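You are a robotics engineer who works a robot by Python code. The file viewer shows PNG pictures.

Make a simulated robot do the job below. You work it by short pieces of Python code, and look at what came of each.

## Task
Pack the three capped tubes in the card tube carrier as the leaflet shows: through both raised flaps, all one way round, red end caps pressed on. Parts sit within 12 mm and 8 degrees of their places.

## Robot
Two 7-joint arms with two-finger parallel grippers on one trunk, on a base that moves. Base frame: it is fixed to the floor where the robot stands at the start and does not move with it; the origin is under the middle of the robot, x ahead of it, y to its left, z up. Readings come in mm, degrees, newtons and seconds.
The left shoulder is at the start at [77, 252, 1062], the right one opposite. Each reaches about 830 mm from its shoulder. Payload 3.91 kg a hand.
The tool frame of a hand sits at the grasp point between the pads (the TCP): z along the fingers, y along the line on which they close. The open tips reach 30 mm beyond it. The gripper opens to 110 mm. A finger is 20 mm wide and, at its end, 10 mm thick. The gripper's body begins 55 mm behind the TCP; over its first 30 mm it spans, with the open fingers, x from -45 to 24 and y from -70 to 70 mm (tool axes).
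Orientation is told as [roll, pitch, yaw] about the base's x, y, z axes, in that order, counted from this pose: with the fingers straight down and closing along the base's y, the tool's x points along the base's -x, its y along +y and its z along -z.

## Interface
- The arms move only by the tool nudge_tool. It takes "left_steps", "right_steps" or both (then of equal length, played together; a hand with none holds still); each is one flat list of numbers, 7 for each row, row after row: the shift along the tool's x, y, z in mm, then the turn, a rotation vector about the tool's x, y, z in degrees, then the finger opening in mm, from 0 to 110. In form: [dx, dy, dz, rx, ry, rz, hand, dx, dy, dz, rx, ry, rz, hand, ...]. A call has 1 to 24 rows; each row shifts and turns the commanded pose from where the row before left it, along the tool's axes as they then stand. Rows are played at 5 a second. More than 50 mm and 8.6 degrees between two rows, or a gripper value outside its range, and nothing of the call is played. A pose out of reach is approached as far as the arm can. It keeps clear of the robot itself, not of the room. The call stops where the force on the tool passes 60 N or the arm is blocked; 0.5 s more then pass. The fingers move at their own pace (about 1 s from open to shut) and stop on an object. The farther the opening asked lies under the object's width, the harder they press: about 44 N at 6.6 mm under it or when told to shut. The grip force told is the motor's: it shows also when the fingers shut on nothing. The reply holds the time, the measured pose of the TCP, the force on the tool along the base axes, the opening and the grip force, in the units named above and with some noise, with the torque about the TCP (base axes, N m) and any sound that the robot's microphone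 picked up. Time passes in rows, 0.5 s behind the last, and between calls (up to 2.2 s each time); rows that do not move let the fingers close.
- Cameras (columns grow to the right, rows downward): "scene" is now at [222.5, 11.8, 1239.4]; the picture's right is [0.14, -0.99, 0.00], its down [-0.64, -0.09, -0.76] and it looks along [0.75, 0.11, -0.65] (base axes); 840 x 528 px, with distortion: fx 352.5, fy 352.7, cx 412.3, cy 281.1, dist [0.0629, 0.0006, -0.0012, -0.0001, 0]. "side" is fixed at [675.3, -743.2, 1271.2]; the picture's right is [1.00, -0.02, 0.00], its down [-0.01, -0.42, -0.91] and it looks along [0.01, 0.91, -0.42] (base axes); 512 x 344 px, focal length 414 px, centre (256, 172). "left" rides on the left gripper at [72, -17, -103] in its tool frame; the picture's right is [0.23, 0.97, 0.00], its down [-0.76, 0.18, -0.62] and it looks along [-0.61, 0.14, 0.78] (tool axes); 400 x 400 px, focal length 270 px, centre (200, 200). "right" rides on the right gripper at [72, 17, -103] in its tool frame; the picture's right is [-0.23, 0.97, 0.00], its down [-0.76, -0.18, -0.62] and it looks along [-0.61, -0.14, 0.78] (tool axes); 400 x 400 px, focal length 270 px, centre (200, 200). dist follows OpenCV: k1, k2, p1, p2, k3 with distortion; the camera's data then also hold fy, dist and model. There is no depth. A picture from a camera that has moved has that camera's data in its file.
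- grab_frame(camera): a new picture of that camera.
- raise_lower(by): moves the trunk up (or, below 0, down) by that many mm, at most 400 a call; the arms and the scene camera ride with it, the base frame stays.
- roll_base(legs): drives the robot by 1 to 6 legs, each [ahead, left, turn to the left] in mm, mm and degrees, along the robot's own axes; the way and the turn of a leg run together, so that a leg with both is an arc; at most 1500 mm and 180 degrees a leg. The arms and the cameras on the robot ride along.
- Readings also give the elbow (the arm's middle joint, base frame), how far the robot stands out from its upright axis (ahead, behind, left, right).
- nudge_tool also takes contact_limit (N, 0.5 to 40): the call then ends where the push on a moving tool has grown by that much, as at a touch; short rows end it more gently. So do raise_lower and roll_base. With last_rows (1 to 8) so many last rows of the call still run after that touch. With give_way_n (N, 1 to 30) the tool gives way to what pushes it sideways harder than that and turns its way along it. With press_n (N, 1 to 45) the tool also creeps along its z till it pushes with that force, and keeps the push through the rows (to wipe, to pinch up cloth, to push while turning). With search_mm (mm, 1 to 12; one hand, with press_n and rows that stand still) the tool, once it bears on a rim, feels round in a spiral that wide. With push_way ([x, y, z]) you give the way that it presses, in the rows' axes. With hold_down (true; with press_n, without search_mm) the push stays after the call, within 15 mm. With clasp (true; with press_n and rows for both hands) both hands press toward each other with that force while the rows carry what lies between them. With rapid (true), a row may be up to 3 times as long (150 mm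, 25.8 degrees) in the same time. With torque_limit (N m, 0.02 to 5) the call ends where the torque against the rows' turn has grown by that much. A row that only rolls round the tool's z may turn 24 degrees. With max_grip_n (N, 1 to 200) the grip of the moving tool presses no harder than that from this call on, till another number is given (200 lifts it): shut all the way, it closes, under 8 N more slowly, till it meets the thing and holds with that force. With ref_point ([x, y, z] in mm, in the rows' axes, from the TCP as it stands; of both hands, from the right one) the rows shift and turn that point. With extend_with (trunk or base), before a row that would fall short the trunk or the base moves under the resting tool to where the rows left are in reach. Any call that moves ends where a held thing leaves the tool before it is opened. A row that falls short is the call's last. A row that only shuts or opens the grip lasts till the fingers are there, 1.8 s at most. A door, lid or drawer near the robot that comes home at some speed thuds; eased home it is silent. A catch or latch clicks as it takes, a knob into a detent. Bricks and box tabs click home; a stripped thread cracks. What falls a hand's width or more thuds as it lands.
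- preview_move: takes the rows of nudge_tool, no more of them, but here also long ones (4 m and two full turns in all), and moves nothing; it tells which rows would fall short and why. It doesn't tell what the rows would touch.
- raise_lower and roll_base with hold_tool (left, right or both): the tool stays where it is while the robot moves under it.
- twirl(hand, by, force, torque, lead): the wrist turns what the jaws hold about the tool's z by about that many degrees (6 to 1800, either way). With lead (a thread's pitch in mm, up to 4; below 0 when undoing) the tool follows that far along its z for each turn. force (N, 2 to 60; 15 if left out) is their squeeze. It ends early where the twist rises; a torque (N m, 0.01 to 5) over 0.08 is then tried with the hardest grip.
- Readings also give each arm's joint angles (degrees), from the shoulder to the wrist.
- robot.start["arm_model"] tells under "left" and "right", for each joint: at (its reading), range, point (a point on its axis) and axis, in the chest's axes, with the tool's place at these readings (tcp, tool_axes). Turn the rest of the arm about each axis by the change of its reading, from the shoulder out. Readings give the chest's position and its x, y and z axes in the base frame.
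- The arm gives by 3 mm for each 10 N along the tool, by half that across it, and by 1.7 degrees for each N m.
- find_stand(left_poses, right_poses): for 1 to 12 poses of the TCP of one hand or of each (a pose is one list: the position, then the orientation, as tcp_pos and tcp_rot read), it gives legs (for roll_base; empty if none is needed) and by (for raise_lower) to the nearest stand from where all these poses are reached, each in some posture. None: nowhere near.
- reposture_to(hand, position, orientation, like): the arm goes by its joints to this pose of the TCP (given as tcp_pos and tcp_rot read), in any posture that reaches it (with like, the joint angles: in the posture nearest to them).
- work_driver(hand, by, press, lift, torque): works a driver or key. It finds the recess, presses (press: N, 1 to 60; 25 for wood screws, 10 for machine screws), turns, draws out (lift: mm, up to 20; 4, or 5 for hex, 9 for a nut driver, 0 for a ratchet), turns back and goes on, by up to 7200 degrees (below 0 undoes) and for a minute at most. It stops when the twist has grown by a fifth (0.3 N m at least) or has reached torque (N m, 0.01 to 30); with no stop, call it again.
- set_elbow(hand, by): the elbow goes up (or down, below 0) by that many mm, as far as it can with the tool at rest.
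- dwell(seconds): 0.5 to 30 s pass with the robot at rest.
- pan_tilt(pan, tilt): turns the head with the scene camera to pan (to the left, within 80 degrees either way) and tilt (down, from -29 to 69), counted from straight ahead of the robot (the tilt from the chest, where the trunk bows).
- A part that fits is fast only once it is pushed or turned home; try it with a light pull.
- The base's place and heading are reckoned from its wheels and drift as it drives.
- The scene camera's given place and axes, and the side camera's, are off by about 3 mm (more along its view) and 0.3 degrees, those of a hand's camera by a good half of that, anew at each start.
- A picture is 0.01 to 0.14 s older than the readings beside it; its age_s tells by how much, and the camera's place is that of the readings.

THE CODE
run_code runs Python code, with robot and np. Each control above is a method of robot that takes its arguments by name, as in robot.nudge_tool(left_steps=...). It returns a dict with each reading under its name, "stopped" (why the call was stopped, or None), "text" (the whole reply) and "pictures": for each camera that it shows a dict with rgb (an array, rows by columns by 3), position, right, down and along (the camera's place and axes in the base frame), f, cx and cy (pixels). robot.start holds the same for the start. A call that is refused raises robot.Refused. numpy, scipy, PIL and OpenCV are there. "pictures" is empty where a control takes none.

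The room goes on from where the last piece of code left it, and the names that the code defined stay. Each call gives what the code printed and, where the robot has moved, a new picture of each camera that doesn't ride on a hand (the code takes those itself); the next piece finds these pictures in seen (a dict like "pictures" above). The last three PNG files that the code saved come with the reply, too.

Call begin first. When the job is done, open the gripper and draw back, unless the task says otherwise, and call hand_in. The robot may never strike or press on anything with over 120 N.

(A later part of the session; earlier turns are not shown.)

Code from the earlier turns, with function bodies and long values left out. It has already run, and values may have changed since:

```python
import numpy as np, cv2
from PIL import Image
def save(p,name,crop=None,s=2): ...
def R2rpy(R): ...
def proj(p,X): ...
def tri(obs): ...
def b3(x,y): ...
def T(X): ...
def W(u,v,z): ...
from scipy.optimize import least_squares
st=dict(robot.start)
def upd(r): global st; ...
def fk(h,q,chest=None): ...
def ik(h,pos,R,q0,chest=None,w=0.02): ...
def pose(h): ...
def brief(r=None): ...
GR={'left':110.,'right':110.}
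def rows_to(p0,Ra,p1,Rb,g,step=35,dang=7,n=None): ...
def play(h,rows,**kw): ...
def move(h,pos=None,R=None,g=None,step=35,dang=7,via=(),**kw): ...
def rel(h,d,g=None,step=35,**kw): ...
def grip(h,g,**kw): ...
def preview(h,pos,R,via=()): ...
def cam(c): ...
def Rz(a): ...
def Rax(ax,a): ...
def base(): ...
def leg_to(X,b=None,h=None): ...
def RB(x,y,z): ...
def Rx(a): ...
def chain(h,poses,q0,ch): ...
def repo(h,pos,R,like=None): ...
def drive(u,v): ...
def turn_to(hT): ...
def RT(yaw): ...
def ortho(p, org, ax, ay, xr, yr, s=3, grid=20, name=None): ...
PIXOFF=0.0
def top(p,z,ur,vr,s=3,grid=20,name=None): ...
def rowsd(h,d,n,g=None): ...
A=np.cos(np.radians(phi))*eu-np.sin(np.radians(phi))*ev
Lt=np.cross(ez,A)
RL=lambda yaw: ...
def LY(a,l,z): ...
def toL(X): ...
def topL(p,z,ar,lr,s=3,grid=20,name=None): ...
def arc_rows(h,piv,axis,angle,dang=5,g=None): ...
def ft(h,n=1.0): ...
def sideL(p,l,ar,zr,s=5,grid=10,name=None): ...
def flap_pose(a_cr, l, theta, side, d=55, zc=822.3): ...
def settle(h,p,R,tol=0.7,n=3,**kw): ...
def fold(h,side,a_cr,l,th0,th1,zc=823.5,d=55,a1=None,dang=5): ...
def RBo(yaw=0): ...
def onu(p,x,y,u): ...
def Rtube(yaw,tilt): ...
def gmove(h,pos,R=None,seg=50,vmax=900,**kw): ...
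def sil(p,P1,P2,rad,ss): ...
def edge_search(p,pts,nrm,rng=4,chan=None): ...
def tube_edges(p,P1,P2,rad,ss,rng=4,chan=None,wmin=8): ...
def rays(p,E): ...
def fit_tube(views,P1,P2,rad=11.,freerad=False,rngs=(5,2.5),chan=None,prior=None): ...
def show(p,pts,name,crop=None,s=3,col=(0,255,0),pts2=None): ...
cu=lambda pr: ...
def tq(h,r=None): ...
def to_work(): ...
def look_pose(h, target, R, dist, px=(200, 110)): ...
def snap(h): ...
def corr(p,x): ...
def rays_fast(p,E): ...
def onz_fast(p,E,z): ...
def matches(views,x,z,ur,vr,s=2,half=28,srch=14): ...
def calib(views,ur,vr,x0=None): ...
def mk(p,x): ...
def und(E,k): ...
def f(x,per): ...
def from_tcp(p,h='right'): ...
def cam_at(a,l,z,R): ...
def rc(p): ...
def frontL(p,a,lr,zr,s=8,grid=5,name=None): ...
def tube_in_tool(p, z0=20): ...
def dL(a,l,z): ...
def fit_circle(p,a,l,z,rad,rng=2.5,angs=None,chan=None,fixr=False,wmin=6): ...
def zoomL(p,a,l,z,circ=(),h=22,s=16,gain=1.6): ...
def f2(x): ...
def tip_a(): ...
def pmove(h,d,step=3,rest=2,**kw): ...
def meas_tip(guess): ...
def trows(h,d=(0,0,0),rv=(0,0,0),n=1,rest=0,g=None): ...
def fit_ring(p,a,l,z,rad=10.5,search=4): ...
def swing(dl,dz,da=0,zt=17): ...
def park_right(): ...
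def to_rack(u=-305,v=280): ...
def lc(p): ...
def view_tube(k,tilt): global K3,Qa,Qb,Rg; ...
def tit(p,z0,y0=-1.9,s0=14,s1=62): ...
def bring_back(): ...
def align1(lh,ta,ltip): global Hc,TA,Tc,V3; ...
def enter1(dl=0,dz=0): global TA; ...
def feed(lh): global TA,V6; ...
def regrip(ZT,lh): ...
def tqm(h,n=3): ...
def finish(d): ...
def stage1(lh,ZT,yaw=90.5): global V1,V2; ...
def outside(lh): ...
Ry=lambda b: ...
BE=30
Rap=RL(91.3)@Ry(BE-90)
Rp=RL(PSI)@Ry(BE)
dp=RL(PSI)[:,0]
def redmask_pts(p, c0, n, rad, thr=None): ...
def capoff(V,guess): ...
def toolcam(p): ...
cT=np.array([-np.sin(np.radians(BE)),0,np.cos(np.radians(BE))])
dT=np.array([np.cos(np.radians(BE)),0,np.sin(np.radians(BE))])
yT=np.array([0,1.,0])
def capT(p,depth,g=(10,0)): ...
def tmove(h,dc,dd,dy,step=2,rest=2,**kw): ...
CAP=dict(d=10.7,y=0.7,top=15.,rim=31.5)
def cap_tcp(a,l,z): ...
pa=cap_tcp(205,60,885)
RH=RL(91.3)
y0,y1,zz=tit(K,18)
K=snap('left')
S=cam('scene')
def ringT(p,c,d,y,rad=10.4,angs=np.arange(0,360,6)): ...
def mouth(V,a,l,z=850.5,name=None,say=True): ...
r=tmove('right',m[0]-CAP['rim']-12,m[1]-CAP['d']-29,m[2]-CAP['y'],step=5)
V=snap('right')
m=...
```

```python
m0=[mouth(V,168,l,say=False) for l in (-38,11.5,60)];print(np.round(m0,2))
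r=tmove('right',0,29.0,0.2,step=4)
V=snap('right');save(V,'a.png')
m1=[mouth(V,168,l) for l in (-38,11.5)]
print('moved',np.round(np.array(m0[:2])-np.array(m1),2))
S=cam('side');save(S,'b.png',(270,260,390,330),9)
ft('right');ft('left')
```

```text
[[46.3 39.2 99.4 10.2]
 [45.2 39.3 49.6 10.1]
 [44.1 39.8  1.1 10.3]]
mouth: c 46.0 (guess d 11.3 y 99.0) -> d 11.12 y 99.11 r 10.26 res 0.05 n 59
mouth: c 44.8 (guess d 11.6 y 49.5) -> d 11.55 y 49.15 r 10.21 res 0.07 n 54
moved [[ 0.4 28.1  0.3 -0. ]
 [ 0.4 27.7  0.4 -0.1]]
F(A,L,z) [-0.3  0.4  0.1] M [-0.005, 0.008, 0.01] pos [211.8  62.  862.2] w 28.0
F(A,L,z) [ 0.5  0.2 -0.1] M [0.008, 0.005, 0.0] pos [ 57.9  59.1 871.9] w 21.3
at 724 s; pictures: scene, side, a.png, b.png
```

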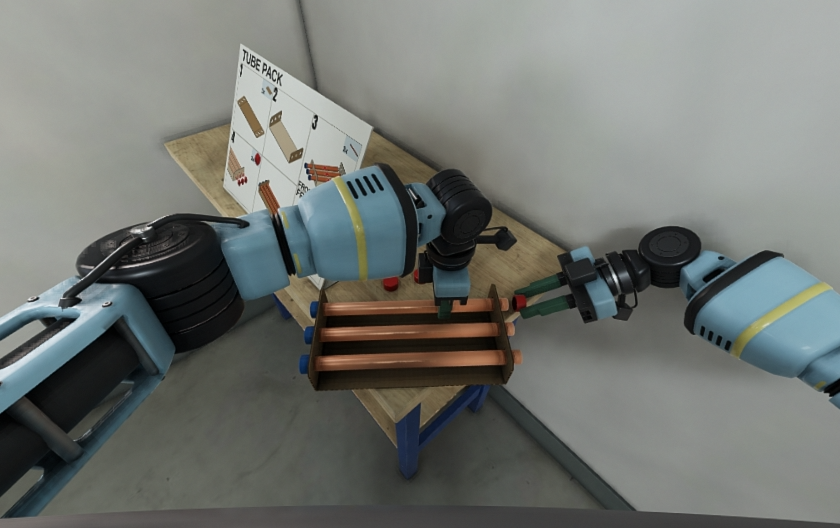

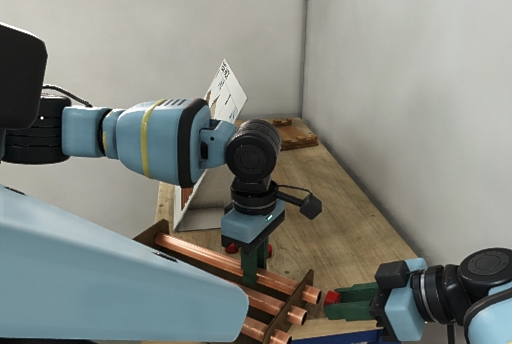

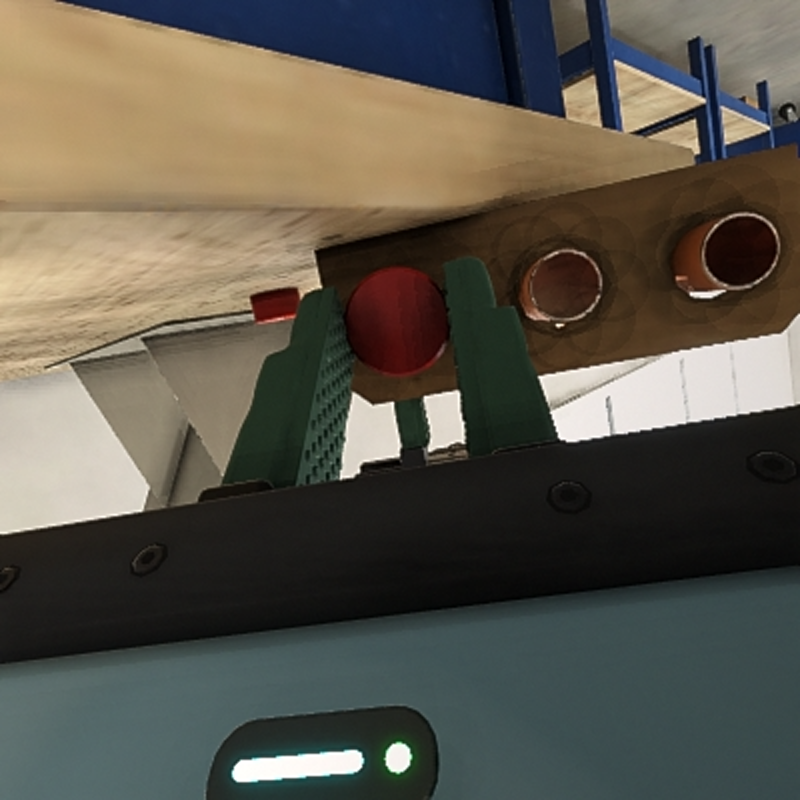

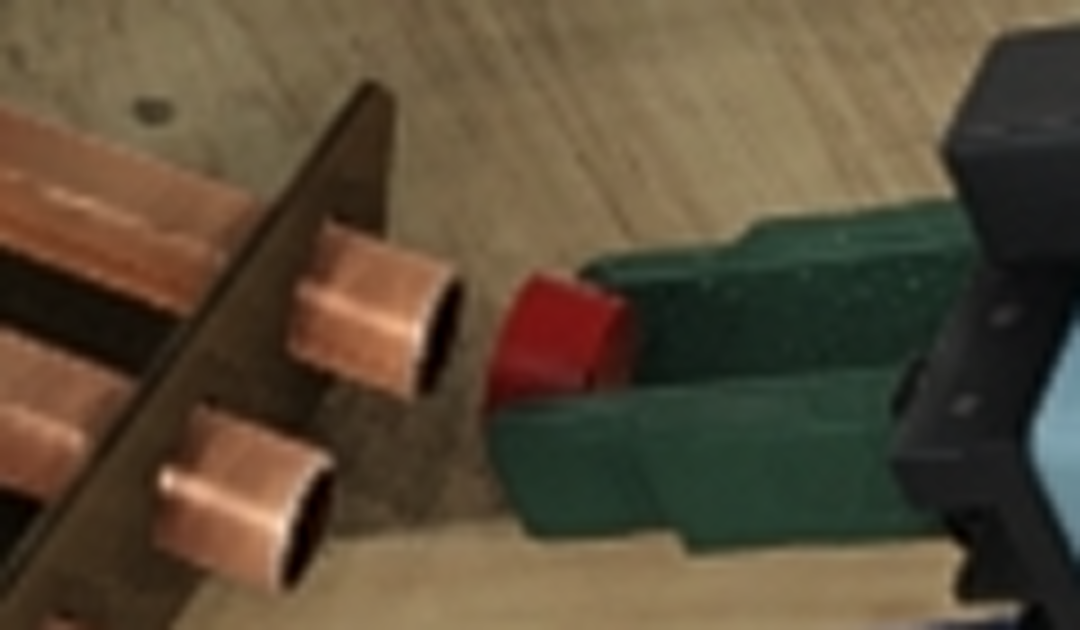

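```python
r=tmove('right',6,0.9,0.0,step=2)
V=snap('right');m1=[mouth(V,166.5,l) for l in (-38,11.5)]
def FL(h,r=None):
    r=r or st;F=np.array(r[h+'_wrist_force']);return np.array([F@A,F@Lt,F[2]]).round(1)
def rep(tag=''):
    print(tag,'R',toL(pose('right')[0]),FL('right'),'w',st['right_grip_width'],'| L',toL(pose('left')[0]),FL('left'),[l for l in st['text'].split('\n') if 'sound' in l.lower() or 'click' in l.lower() or 'heard' in l.lower()])
rep()
r=tmove('right',16,0,0,step=1,contact_limit=4);rep()
V=snap('right');rep();capT(V,15);m1=[mouth(V,166.5,l) for l in (-38,11.5)]
S=cam('side');save(S,'b.png',(270,260,390,330),9)
S=cam('scene');save(S,'c.png',(470,275,570,345),9)
```

```text
mouth: c 41.3 (guess d 9.9 y 98.8) -> d 10.20 y 100.49 r 10.36 res 0.05 n 60
mouth: c 40.2 (guess d 10.2 y 49.3) -> d 10.49 y 49.93 r 10.36 res 0.07 n 51
 R [205.6  61.6 860.9] [ 0.5 -0.  -0.2] w 28.0 | L [ 57.9  59.  871.9] [-0.  -0.1  0.4] []
 R [188.7  60.6 861.1] [ 0.1 -0.5  0.8] w 28.0 | L [ 57.8  59.1 871.9] [-0.9  0.4 -0.3] []
 R [188.7  60.6 861.1] [ 0.1 -0.7 -0.1] w 28.0 | L [ 57.8  59.1 871.9] [-0.   0.8  1.5] []
cap in tool: d 10.85 y 0.94 r 14.27 res 0.33 n 60
mouth: c 24.4 (guess d 10.1 y 98.2) -> d 9.77 y 100.55 r 10.25 res 0.04 n 35
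mouth: c 23.3 (guess d 10.4 y 48.7) -> d 10.13 y 50.35 r 10.17 res 0.04 n 51
at 731 s; pictures: scene, side, b.png, c.png
```

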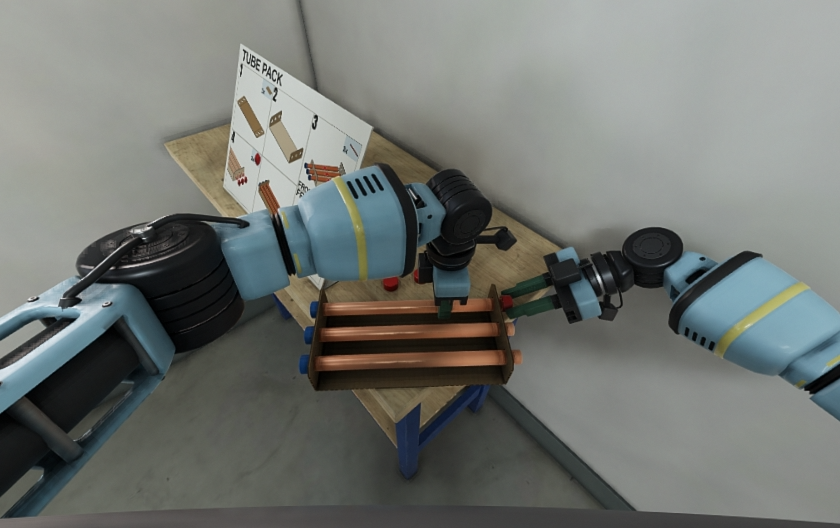

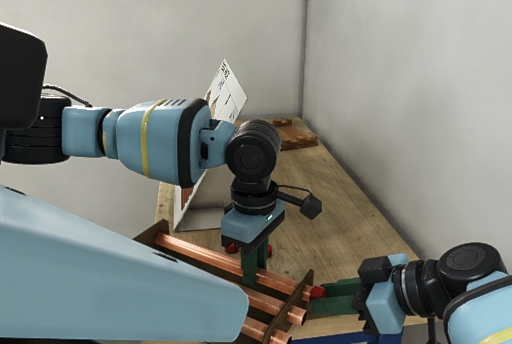

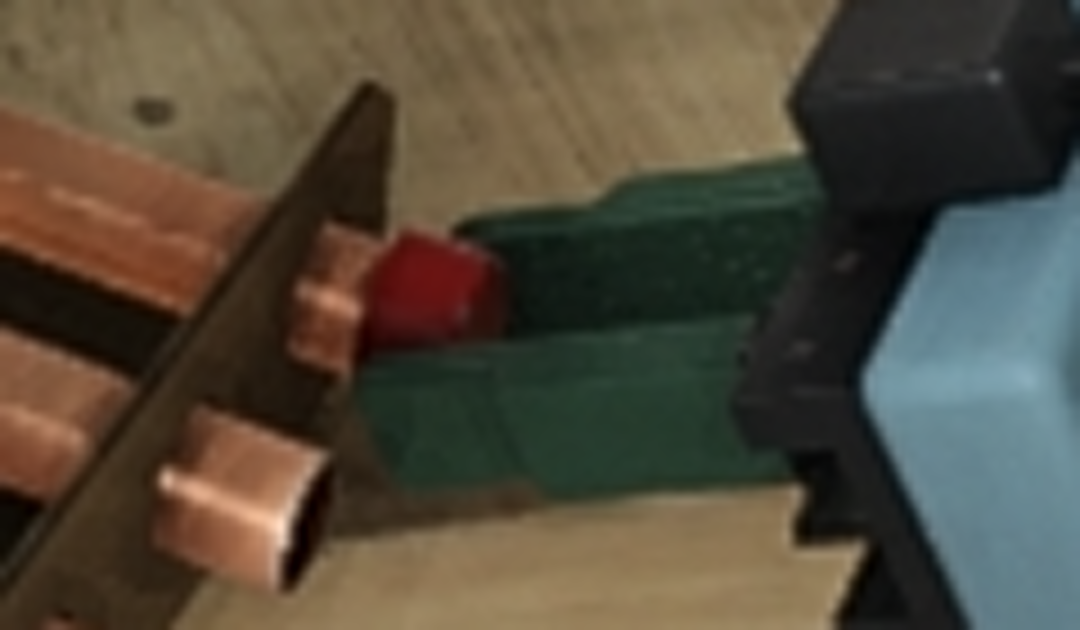

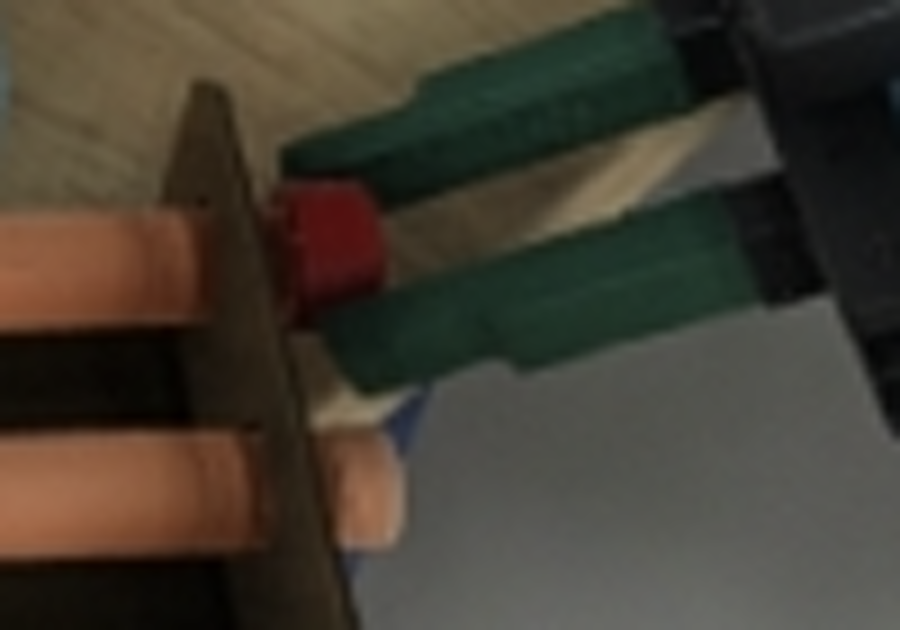

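```python
for i in range(9):
    r=tmove('right',1,0,0,step=1,rest=2);rep(str(i))
    if FL('right')[0]>7: break
print(st['text'])
S=cam('side');save(S,'b.png',(270,260,390,330),9)
```

```text
0 R [188.4  61.  860.6] [ 0.7 -0.7  0.1] w 28.0 | L [ 57.8  59.1 871.9] [-0.8  0.1  0.9] []
1 R [187.5  61.3 859.9] [-0.3 -0.1  0.2] w 28.0 | L [ 57.9  59.1 871.9] [-0.1  0.7  0.5] []
2 R [186.5  60.8 860.9] [-0.1 -1.   0.3] w 28.0 | L [ 57.9  59.1 871.9] [-0.2  0.6 -0.4] []
3 R [186.5  60.8 861. ] [ 0.1 -0.3 -0.8] w 28.0 | L [ 57.9  59.1 871.9] [-0.1  1.3 -0.9] []
4 R [183.6  60.7 861.6] [ 1.8 -0.8 -0.2] w 28.0 | L [ 57.6  59.3 871.9] [-0.9  0.5 -1.1] ['heard: snap']
5 R [183.   60.9 861.7] [ 2.8 -0.6 -0.7] w 28.0 | L [ 55.9  56.5 871.2] [-3.3  0.9  0.1] []
6 R [183.2  60.6 860.8] [ 4.2 -0.5 -0.5] w 28.0 | L [ 55.7  56.5 871.2] [-2.8 -0.3  0. ] []
7 R [182.7  60.7 860.8] [ 6.2 -0.8 -0.1] w 28.0 | L [ 55.3  58.4 871.6] [-5.2  0.9  0.7] []
8 R [182.5  60.4 859.5] [ 8.2 -2.1  0.6] w 28.0 | L [ 54.8  58.4 871.7] [-6.8  1.5  0.7] []
t: 736.9
left_tcp_pos: [678.6, -203.1, 871.7]
left_tcp_rot: [-0.1, 0.1, 149.5]
left_wrist_force: [-5.0, 4.9, 0.7]
left_mean force: [-5.2, 3.98, 0.64]
left_ft_torque: [0.0, -0.1, 0.04]
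left_grip_width: 21.3
left_grip_force: 44.2
left_joint angles: [99.3, -0.8, -87.7, 65.5, 75.9, -86.4, 158.9]
left_elbow: [369.6, -178.9, 1087.6]
right_tcp_pos: [788.0, -269.1, 859.5]
right_tcp_rot: [-0.6, -59.9, 150.0]
right_wrist_force: [5.8, -6.1, 0.6]
right_mean force: [5.33, -5.27, 0.16]
right_ft_torque: [-0.02, -0.02, 0.11]
right_grip_width: 28.0
right_grip_force: 34.3
right_joint angles: [70.8, 43.1, -57.9, 77.6, 120.6, -65.1, -82.9]
right_elbow: [871.8, -653.6, 1000.9]
right joints allow a turn about the tool's z of: [270.0, -90.0]
trunk travel left (down, up): [-430.0, 85.0]
robot x, y, heading: [346.9, -615.3, 57.2]
stands out: [593.0, 280.0, 308.0, 539.0]
chest position: [367.5, -586.1, 1176.6]
chest axes: [[0.4994, 0.769, -0.3992], [-0.8387, 0.5447, 0.0], [0.2174, 0.3347, 0.9169]]
head pan, tilt: [0.1, 50.0]
stops so far: 1
at 737 s; pictures: scene, side, b.png
```

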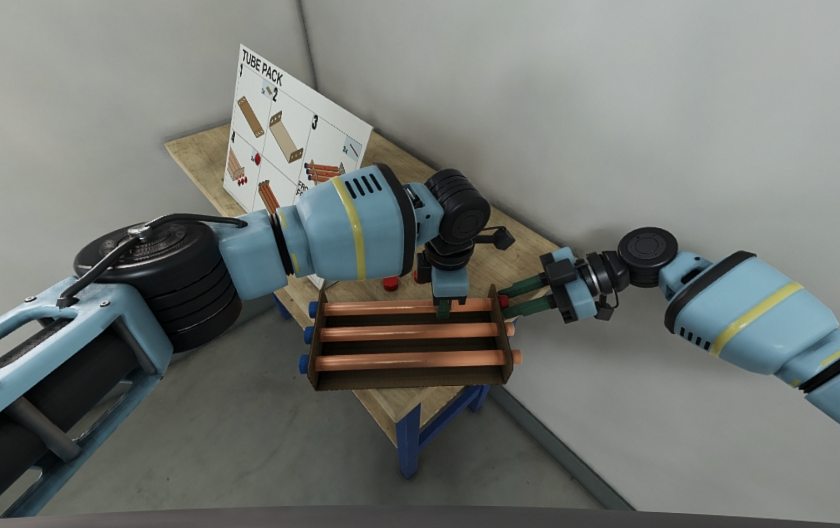

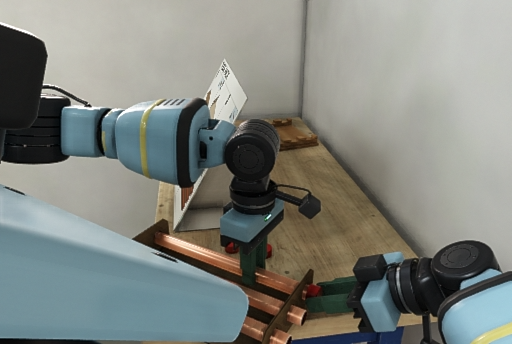

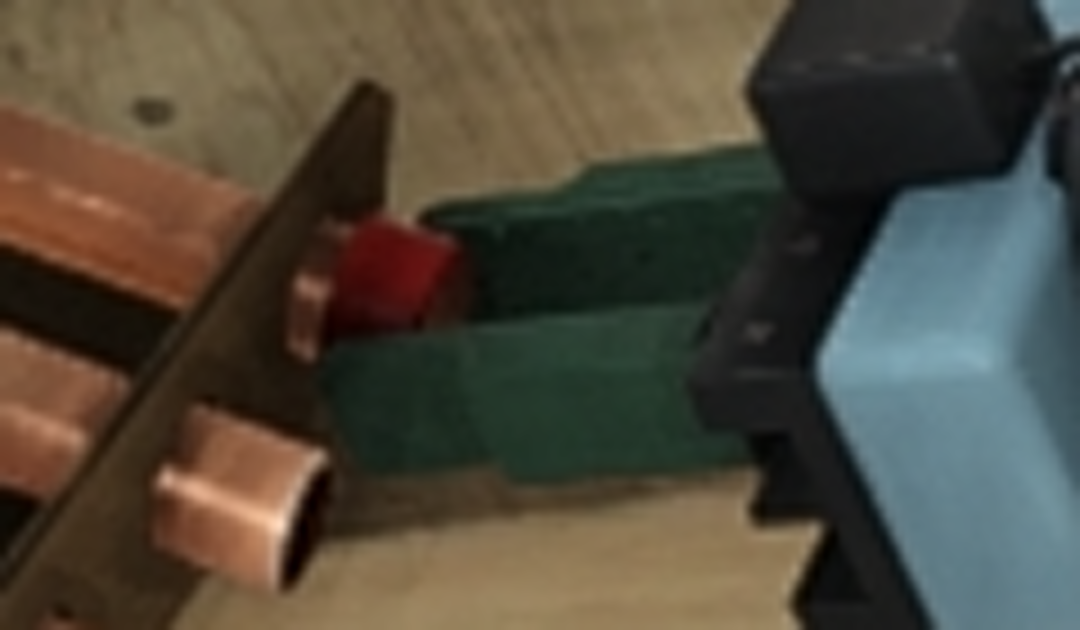

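```python
for i in range(8):
    r=tmove('right',-1,0,0,step=1,rest=2);rep(str(i))
    if FL('right')[0]<-4: break
ft('right');ft('left')
```

```text
0 R [182.6  60.5 859.5] [ 5.2 -0.8 -0.5] w 28.0 | L [ 54.9  58.5 871.7] [-5.4  0.6  0.9] []
1 R [183.2  60.3 859.4] [ 3.4 -1.5 -0.2] w 28.0 | L [ 55.5  58.2 871.6] [-4.8  1.6  0.8] []
2 R [184.8  62.  860. ] [ 1.7 -1.3 -1.2] w 28.0 | L [ 55.1  57.9 871.8] [-2.2  1.9 -0.6] []
3 R [185.2  61.8 859.9] [ 0.8 -1.  -0.2] w 28.0 | L [ 55.4  57.7 871.8] [-2.1  1.3 -0.1] []
4 R [185.8  60.8 861.6] [-0.3 -0.9 -0.3] w 28.0 | L [ 57.2  56.9 872.2] [-0.6  1.3 -0.3] []
5 R [185.9  60.8 861.6] [-1.1 -0.8  0.5] w 28.0 | L [ 57.3  56.8 872.1] [0.1 0.9 0.1] []
6 R [186.   61.1 861.5] [-1.9 -2.5  0.5] w 28.0 | L [ 57.4  57.  872.1] [ 0.7  2.4 -0.2] []
7 R [186.4  60.7 861.6] [-2.7 -0.5  1. ] w 28.0 | L [ 57.9  56.7 872.2] [1.8 2.3 0.7] []
F(A,L,z) [-2.6 -2.2  0.5] M [-0.014, 0.003, 0.01] pos [185.5  60.4 860.5] w 28.0
F(A,L,z) [ 2.2  1.7 -0.2] M [0.06, 0.073, 0.08] pos [ 57.4  58.1 872.1] w 21.3
at 745 s; pictures: scene, side
```

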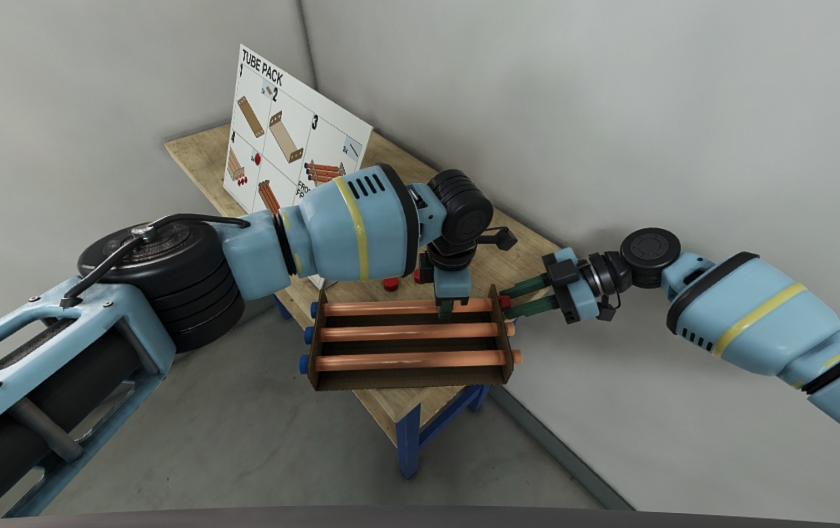

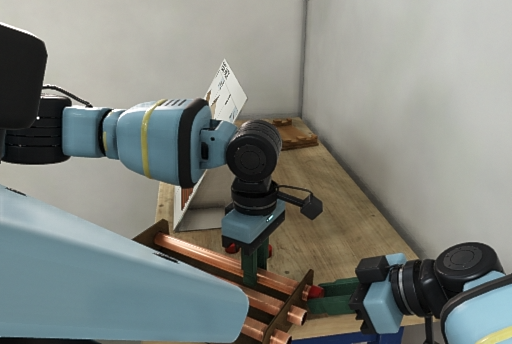

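```python
r=tmove('right',3,0,0,step=1);rep()
GR['right']=31;r=play('right',trows('right',rest=3));GR['right']=37;r=play('right',trows('right',rest=2));rep()
r=tmove('right',-35,0,0,step=6)
V=snap('right');save(V,'a.png')
S=cam('side');save(S,'b.png',(270,260,390,330),9)
S=cam('scene');topL(S,851,(-200,240),(-90,100),3,10,'c.png')
```

```text
R [185.9  62.5 860.8] [ 1.  -1.4 -0.9] w 28.0 | L [ 57.2  57.5 872.5] [-0.8  1.8  0.5] []
 R [185.9  62.4 861. ] [-0.5  0.6 -0.2] w 36.9 | L [ 55.1  57.  873. ] [-0.2  0.7  0.4] []
at 750 s; pictures: scene, side, a.png, b.png, c.png
```

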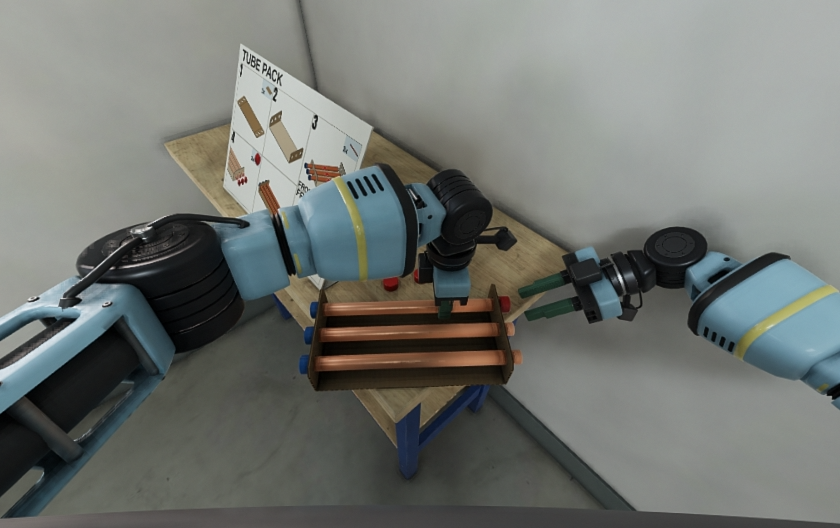

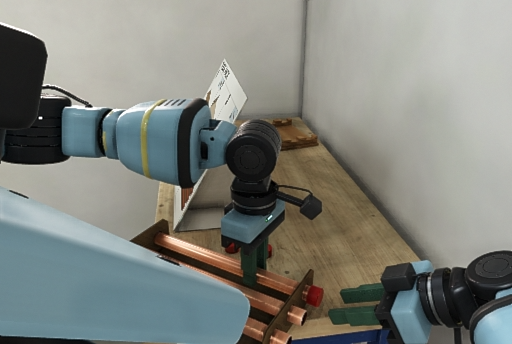

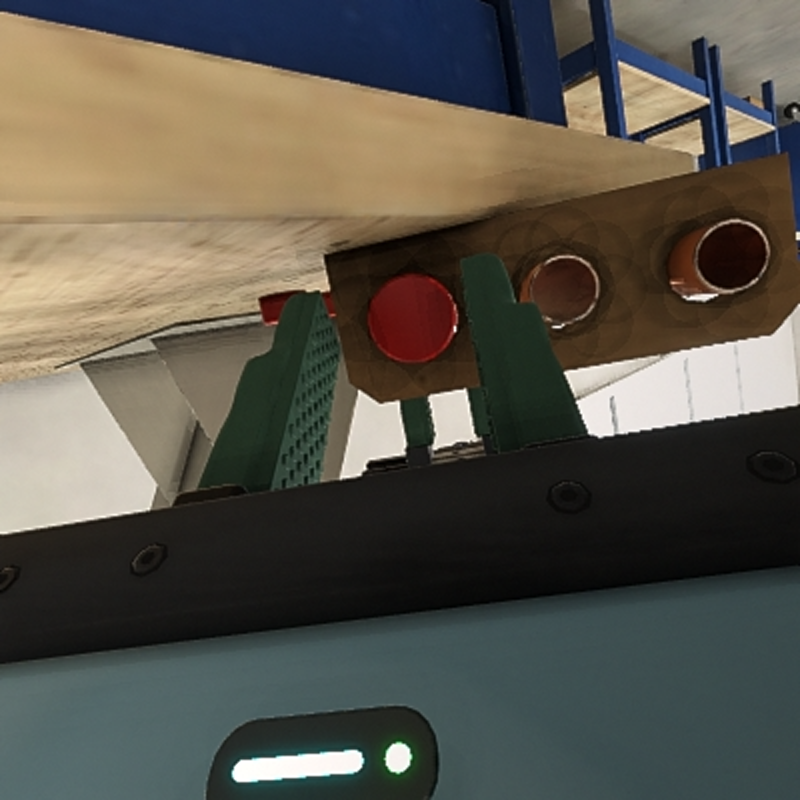

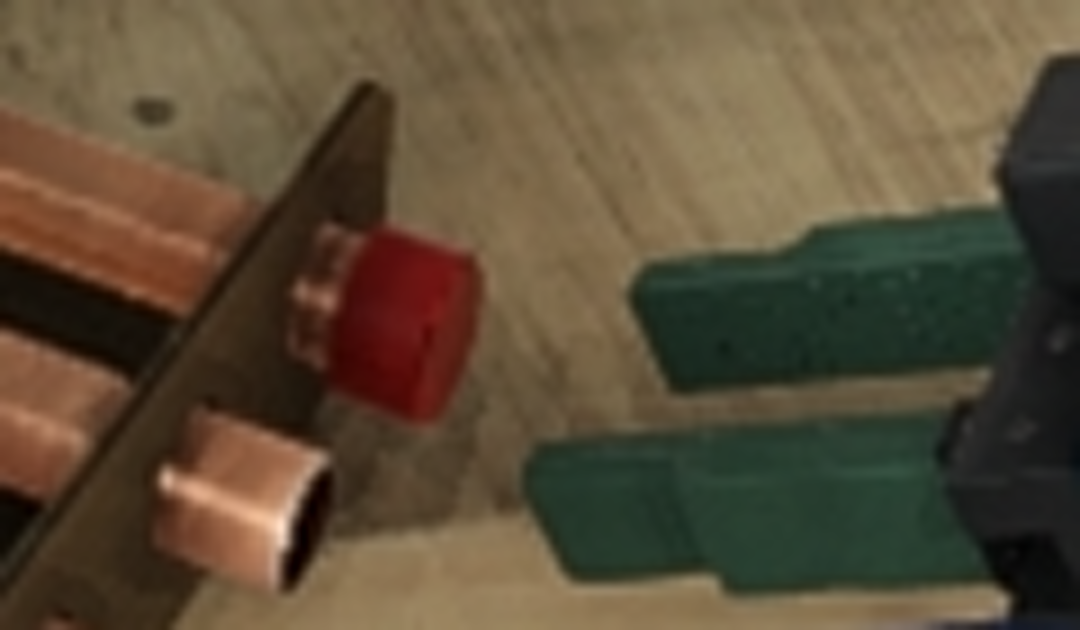

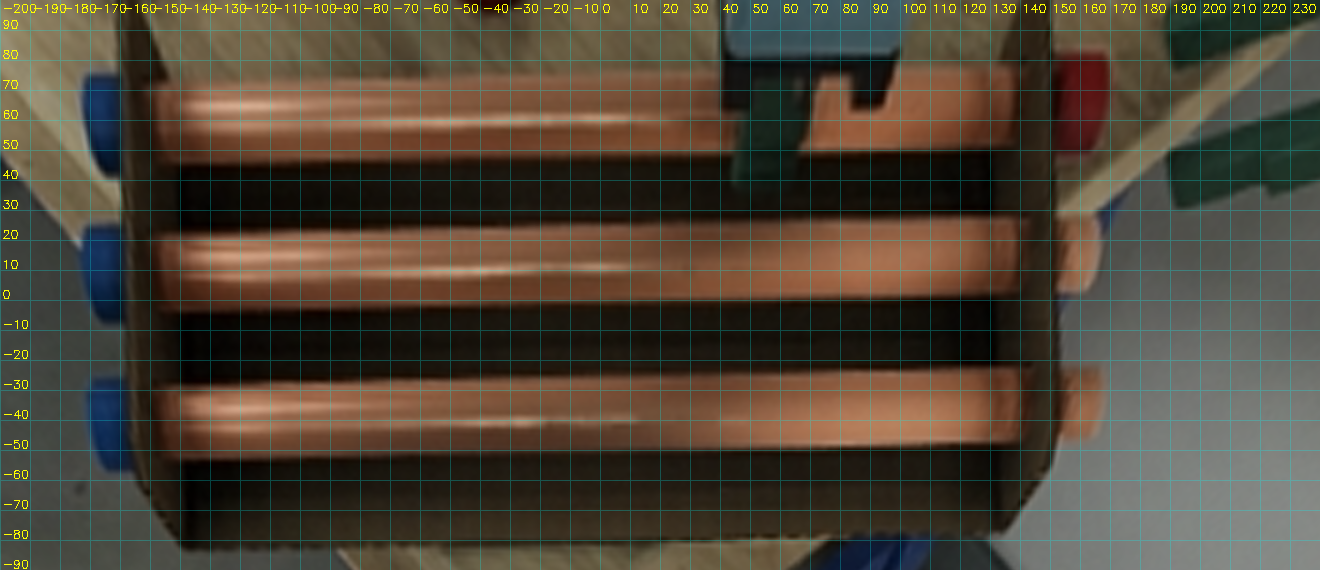

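```python
def left_off(back=2.5):
    if back: r=play('left',trows('left',(-back,0,0),n=3,rest=2),contact_limit=5)
    GR['left']=27;r=play('left',trows('left',rest=3));GR['left']=33;r=play('left',trows('left',rest=2))
    r=play('left',trows('left',(0,0,-60),n=4,rest=1))
    r=move('left',LY(-230,-80,1030),RL(70),via=[(LY(0,-10,990),RL(90))])
def over_cap(a,l,psi):
    global Rp,dp
    r=rel('right',dL(10,0,15));r=rel('right',dL(0,0,100))
    Rp=RL(psi)@Ry(BE);dp=RL(psi)[:,0]
    pa=LY(a,l,0)-10.5*dp+[0,0,895]
    via=[(LY(130,70,1000),Rp),(pa+[0,0,70],Rp)]
    print(preview('right',pa,Rp,via=via))
    r=move('right',pa,Rp,g=44,via=via)
    V=snap('right');save(V,'a.png');return V
left_off()
V=over_cap(22,147,150)
od,oy,rr=capT(V,V['tcp'][0][2]-837);brief()
```

```text
every row is in reach
cap in tool: d 11.02 y 1.52 r 14.20 res 0.10 n 60
t 764.6 stopped None base [346.9, -615.3, 57.2]
  left pos [363.0, -170.2, 1031.7] T [-138.5  148.  1031.7] rot [0.0, 0.1, 128.2] F [-0.3, -0.4, 0.5] w 33.4 0.1 q [ 108   56  -73  129   96 -102  144] elb [-422.3  245.  1154.7]
  right pos [687.2, -115.7, 896.6] T [190.2 156.9 896.6] rot [-0.2, 29.9, -151.9] F [0.8, 0.1, 0.1] w 44.0 0.0 q [103   3 -94  71  52 -87 -80] elb [ 213.4 -157.7 1105.4]
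at 765 s; pictures: scene, side, a.png
```

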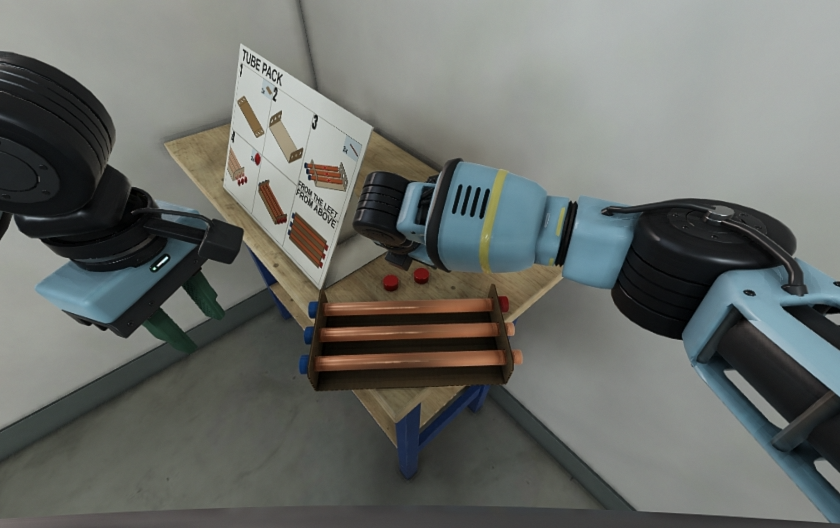

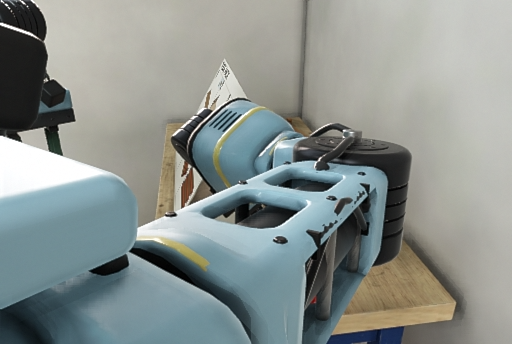

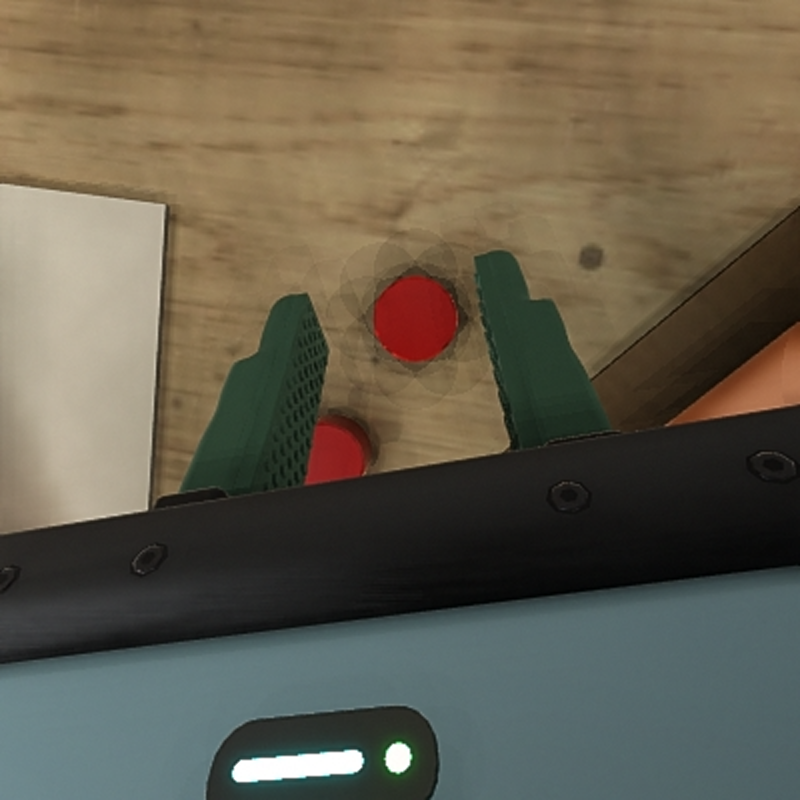

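```python
def pick_cap(od,oy):
    z=pose('right')[0][2]
    r=tmove('right',z-864,od-10.5,oy-.7,step=8)
    V=snap('right');od,oy,rr=capT(V,V['tcp'][0][2]-837)
    r=tmove('right',7,od-10.5,oy-.7,step=3)
    r=pmove('right',[0,0,-11],step=1,contact_limit=4);print(toL(pose('right')[0]),r['right_wrist_force'])
    assert r['stopped'] and pose('right')[0][2]<853.5
    V=snap('right');od,oy,rr=capT(V,13)
    r=tmove('right',-2,od-10.5,oy-.7)
    V=snap('right');od,oy,rr=capT(V,15);print(st['right_tcp_rot'])
    r=grip('right',33);r=grip('right',0,max_grip_n=15);r=play('right',trows('right',rest=3),max_grip_n=38)
    print(r['right_grip_width'],r['right_grip_force'],tq('right'))
    r=pmove('right',[0,0,50],step=10)
    V=snap('right');od,oy,rr=capT(V,15);save(V,'a.png');print(st['right_grip_width'],st['right_grip_force'])
    CAP['d'],CAP['y']=od,oy
pick_cap(od,oy)
```

```text
cap in tool: d 10.07 y 0.71 r 14.05 res 0.14 n 60
STOP stopped in row 7 (right hand): the force on the tool changed by as much as was asked; the commanded pose now lies on the row's line, as far along as the tool got
[ 17.7 137.2 850.8] [0.1, -0.8, 0.5]
cap in tool: d 9.43 y 0.53 r 14.01 res 0.09 n 60
cap in tool: d 10.45 y 1.11 r 14.02 res 0.11 n 60
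[-0.1, 29.9, -151.9]
27.9 34.1 ([0.01, -0.0, -0.04], [0.7, 0.6, -0.7])
cap in tool: d 10.39 y 0.67 r 13.80 res 0.09 n 60
27.9 34.6
at 776 s; pictures: scene, side, a.png
```

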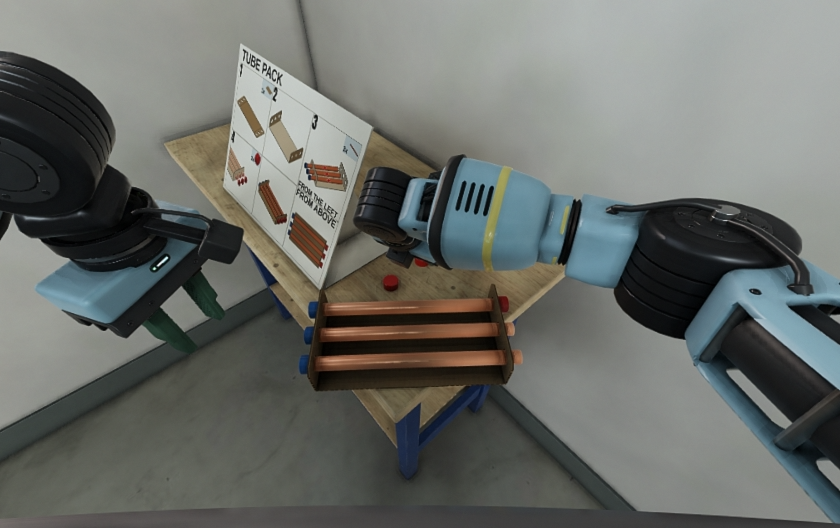

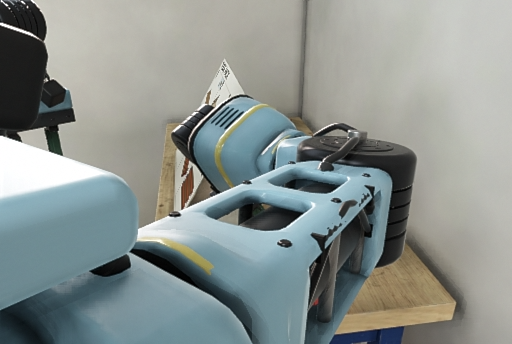

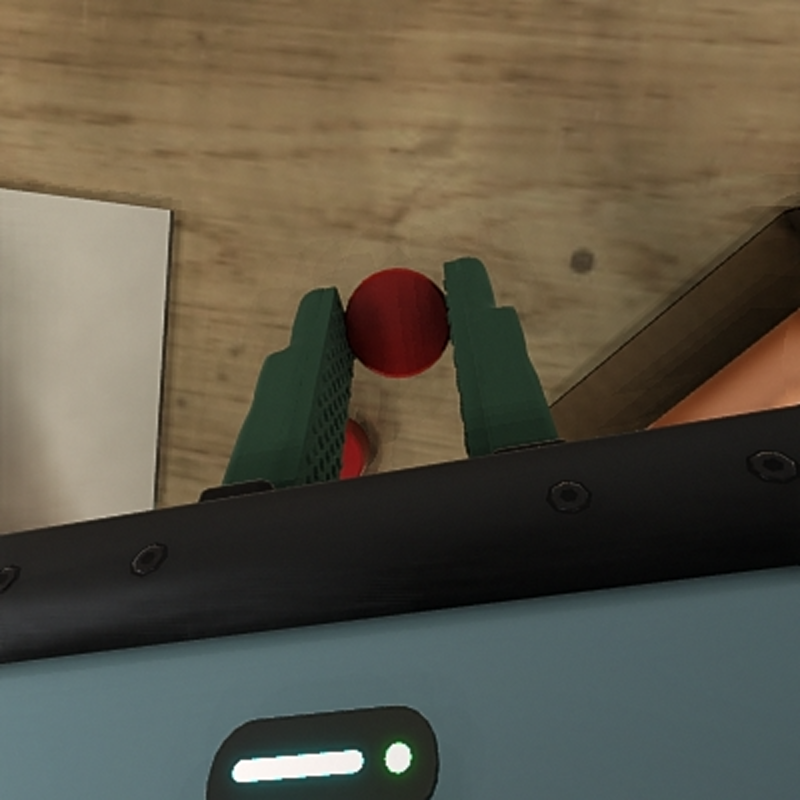

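```python
def stage(l):
    pa=cap_tcp(205,l,885);p0=pose('right')[0]
    via=[(p0+[0,0,60],Rp),(LY(130,80,980),Rp),(pa+dL(10,0,80),Rap)]
    print(preview('right',pa,Rap,via=via))
    r=move('right',pa,Rap,via=via)
def left_on(l,push=0):
    r=move('left',LY(50,l,915),RH,g=33,via=[(LY(-60,-30,1000),RH),(LY(50,l,970),RH)])
    K=snap('left');y0,y1,zz=tit(K,62,s0=-10,s1=55);z=K['tcp'][0][2]
    assert abs(y0)<5 and abs(y1)<5
    r=play('left',trows('left',(0,(y0+y1)/2,25),n=4,rest=1))
    r=play('left',trows('left',(0,0,z-25-870),n=6,rest=2),contact_limit=4)
    K=snap('left');y0,y1,zz=tit(K,18);print(toL(pose('left')[0]),tq('left'))
    r=play('left',trows('left',(0,(y0+y1)/2,0),n=1,rest=2))
    r=grip('left',26);r=grip('left',0);r=play('left',trows('left',rest=2));print(r['left_grip_width'],r['left_grip_force'],tq('left'))
    if push: r=play('left',trows('left',(push,0,0),n=4,rest=2),contact_limit=4)
stage(11);left_on(7.5);brief()
V=snap('right');capT(V,15)
for l in (-39,10.5): m=mouth(V,166,l)
r=tmove('right',m[0]-CAP['rim']-12,m[1]-CAP['d']-29,m[2]-CAP['y'],step=5)
V=snap('right');save(V,'a.png')
m0=[mouth(V,166,l,name='b.png') for l in (-39,10.5)]
capT(V,15);print(toL(pose('right')[0]),st['right_tcp_rot'])
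```

```text
every row is in reach
tube in tool: y -1.8 -2.2 z 62.0 62.0 res 0.02
tube in tool: y 0.5 0.1 z 17.7 17.7 res 0.02
[ 49.9   7.9 870.9] ([0.02, -0.02, -0.03], [-0.3, -0.3, 0.2])
20.8 43.9 ([-0.02, -0.05, -0.04], [0.0, 0.6, -0.1])
t 790.5 stopped None base [346.9, -615.3, 57.2]
  left pos [647.6, -243.3, 870.9] T [133.2  36.  870.9] rot [-0.1, 0.2, 149.0] F [-0.3, -0.5, 0.1] w 20.8 43.9 q [ 93   3 -82  80  68 -93 167] elb [-155.5  145.8 1053.8]
  right pos [807.9, -339.6, 895.5] T [278.5 -81.6 895.5] rot [-0.3, -60.2, 149.3] F [0.7, -0.6, -0.1] w 27.9 34.7 q [ 68  57 -57  91 127 -64 -83] elb [ 310.  -473.6 1037.6]
cap in tool: d 10.77 y 0.62 r 13.78 res 0.15 n 60
mouth: c 71.4 (guess d 45.1 y 48.9) -> d 45.25 y 49.86 r 10.36 res 0.06 n 59
mouth: c 70.5 (guess d 45.2 y -0.6) -> d 45.03 y 0.01 r 10.31 res 0.10 n 58
mouth: c 45.4 (guess d 39.3 y 49.8) -> d 39.28 y 50.57 r 10.41 res 0.05 n 60
mouth: c 44.4 (guess d 39.4 y 0.3) -> d 38.80 y 0.22 r 10.45 res 0.10 n 56
cap in tool: d 10.72 y 0.58 r 13.78 res 0.21 n 60
[210.5  11.6 889.7] [-0.2, -60.2, 149.3]
at 793 s; pictures: scene, side, a.png, b.png
```

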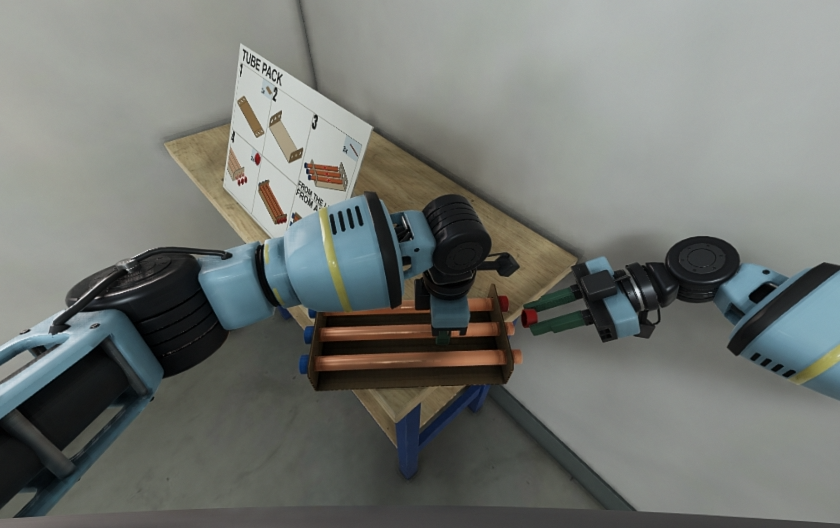

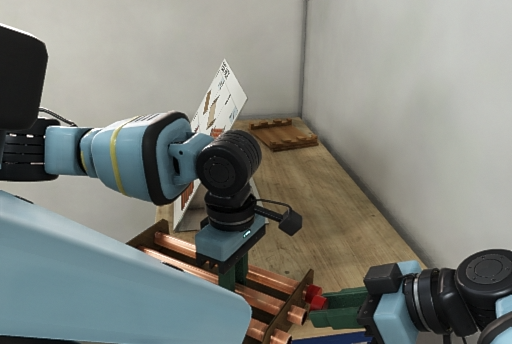

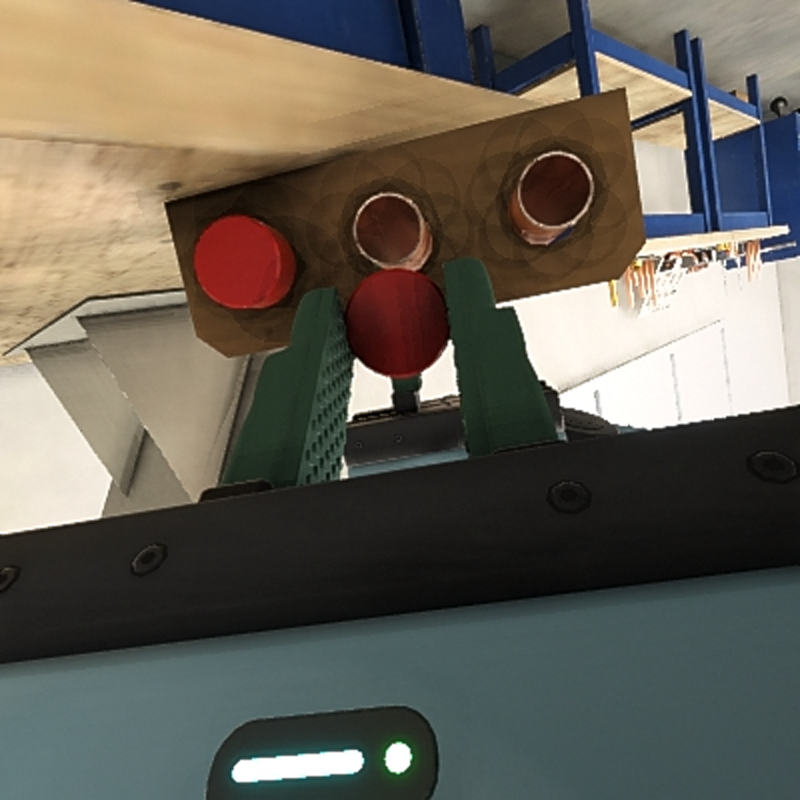

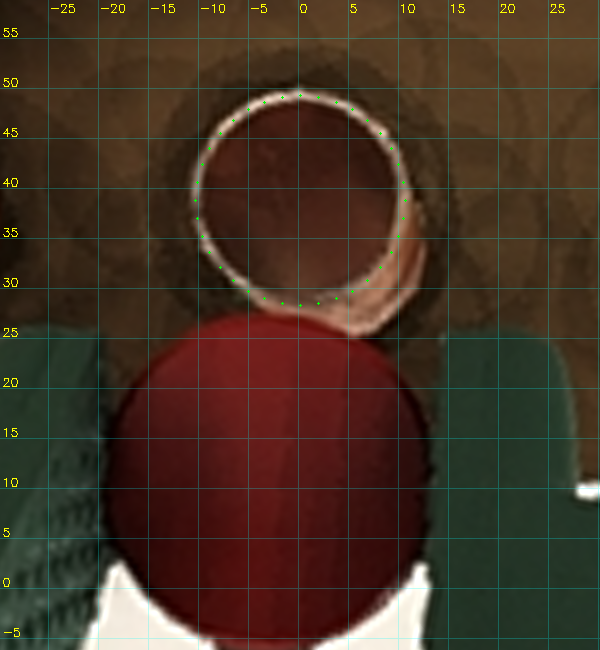

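```python
cd,cy=10.55,0.65
want=np.array(m0[0][1:3])-np.array(m0[1][1:3])+[cd,cy]
r=tmove('right',0,m0[1][1]-cd,m0[1][2]-cy,step=4)
V=snap('right');m=mouth(V,166,-39);e=np.array(m[1:3])-want;print('err',e)
r=tmove('right',8,e[0],e[1]*.7,step=2)
V=snap('right');m=mouth(V,166,-39);e=np.array(m[1:3])-want;print('err',e);rep()
if np.abs(e).max()>.6: r=tmove('right',0,e[0]*.7,e[1]*.7,step=2)
r=tmove('right',m[0]-CAP['rim']+9,0,0,step=1,contact_limit=4);rep()
if not r['stopped']:
    for i in range(12):
        r=tmove('right',1,0,0,step=1,rest=2);rep(str(i))
        if FL('right')[0]>7: break
S=cam('side');save(S,'b.png',(260,274,380,344),9)
```

```text
mouth: c 44.8 (guess d 10.5 y 50.7) -> d 10.95 y 51.72 r 10.48 res 0.06 n 53
err [-0.1  0.7]
mouth: c 36.3 (guess d 10.7 y 51.2) -> d 11.01 y 50.84 r 10.39 res 0.06 n 53
err [-0.  -0.2]
 R [201.4  12.9 861.2] [ 0.   0.7 -0.4] w 27.9 | L [ 49.8   8.  870.9] [-0.3 -0.1  0.7] []
 R [186.5  11.5 859.7] [ 0.6  0.4 -0.4] w 27.9 | L [ 49.7   8.  870.8] [ 0.1  0.3 -0.4] []
0 R [186.1  12.2 860.5] [-0.6 -0.3 -0.2] w 27.9 | L [ 49.7   8.1 870.8] [ 0.  -0.4 -0.3] []
1 R [184.8  11.7 860.3] [-0.6 -0.   0.7] w 27.9 | L [ 49.7   8.1 870.8] [-0.6 -0.5  0.3] []
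2 R [184.6  11.1 860.7] [ 0.9  0.8 -0.4] w 27.9 | L [ 49.7   8.1 870.8] [-0.2  0.2  0.2] []
3 R [184.6  11.1 860.7] [ 1.5  0.5 -0.7] w 27.9 | L [ 49.6   8.  870.8] [-1.4 -0.2  0.6] []
4 R [184.3  11.2 860.7] [ 2.7  0.2 -1.1] w 27.9 | L [ 49.4   8.1 870.8] [-1.4 -0.8 -0.8] ['heard: snap']
5 R [184.2  11.2 860.7] [ 4.1 -0.  -0.2] w 27.9 | L [ 49.3   8.2 870.8] [-4.2 -0.  -0.2] []
6 R [182.   12.1 860.2] [ 7.1 -0.3 -0.9] w 27.9 | L [ 49.8   8.6 870.6] [-6.1 -0.   0.9] []
at 806 s; pictures: scene, side, b.png
```

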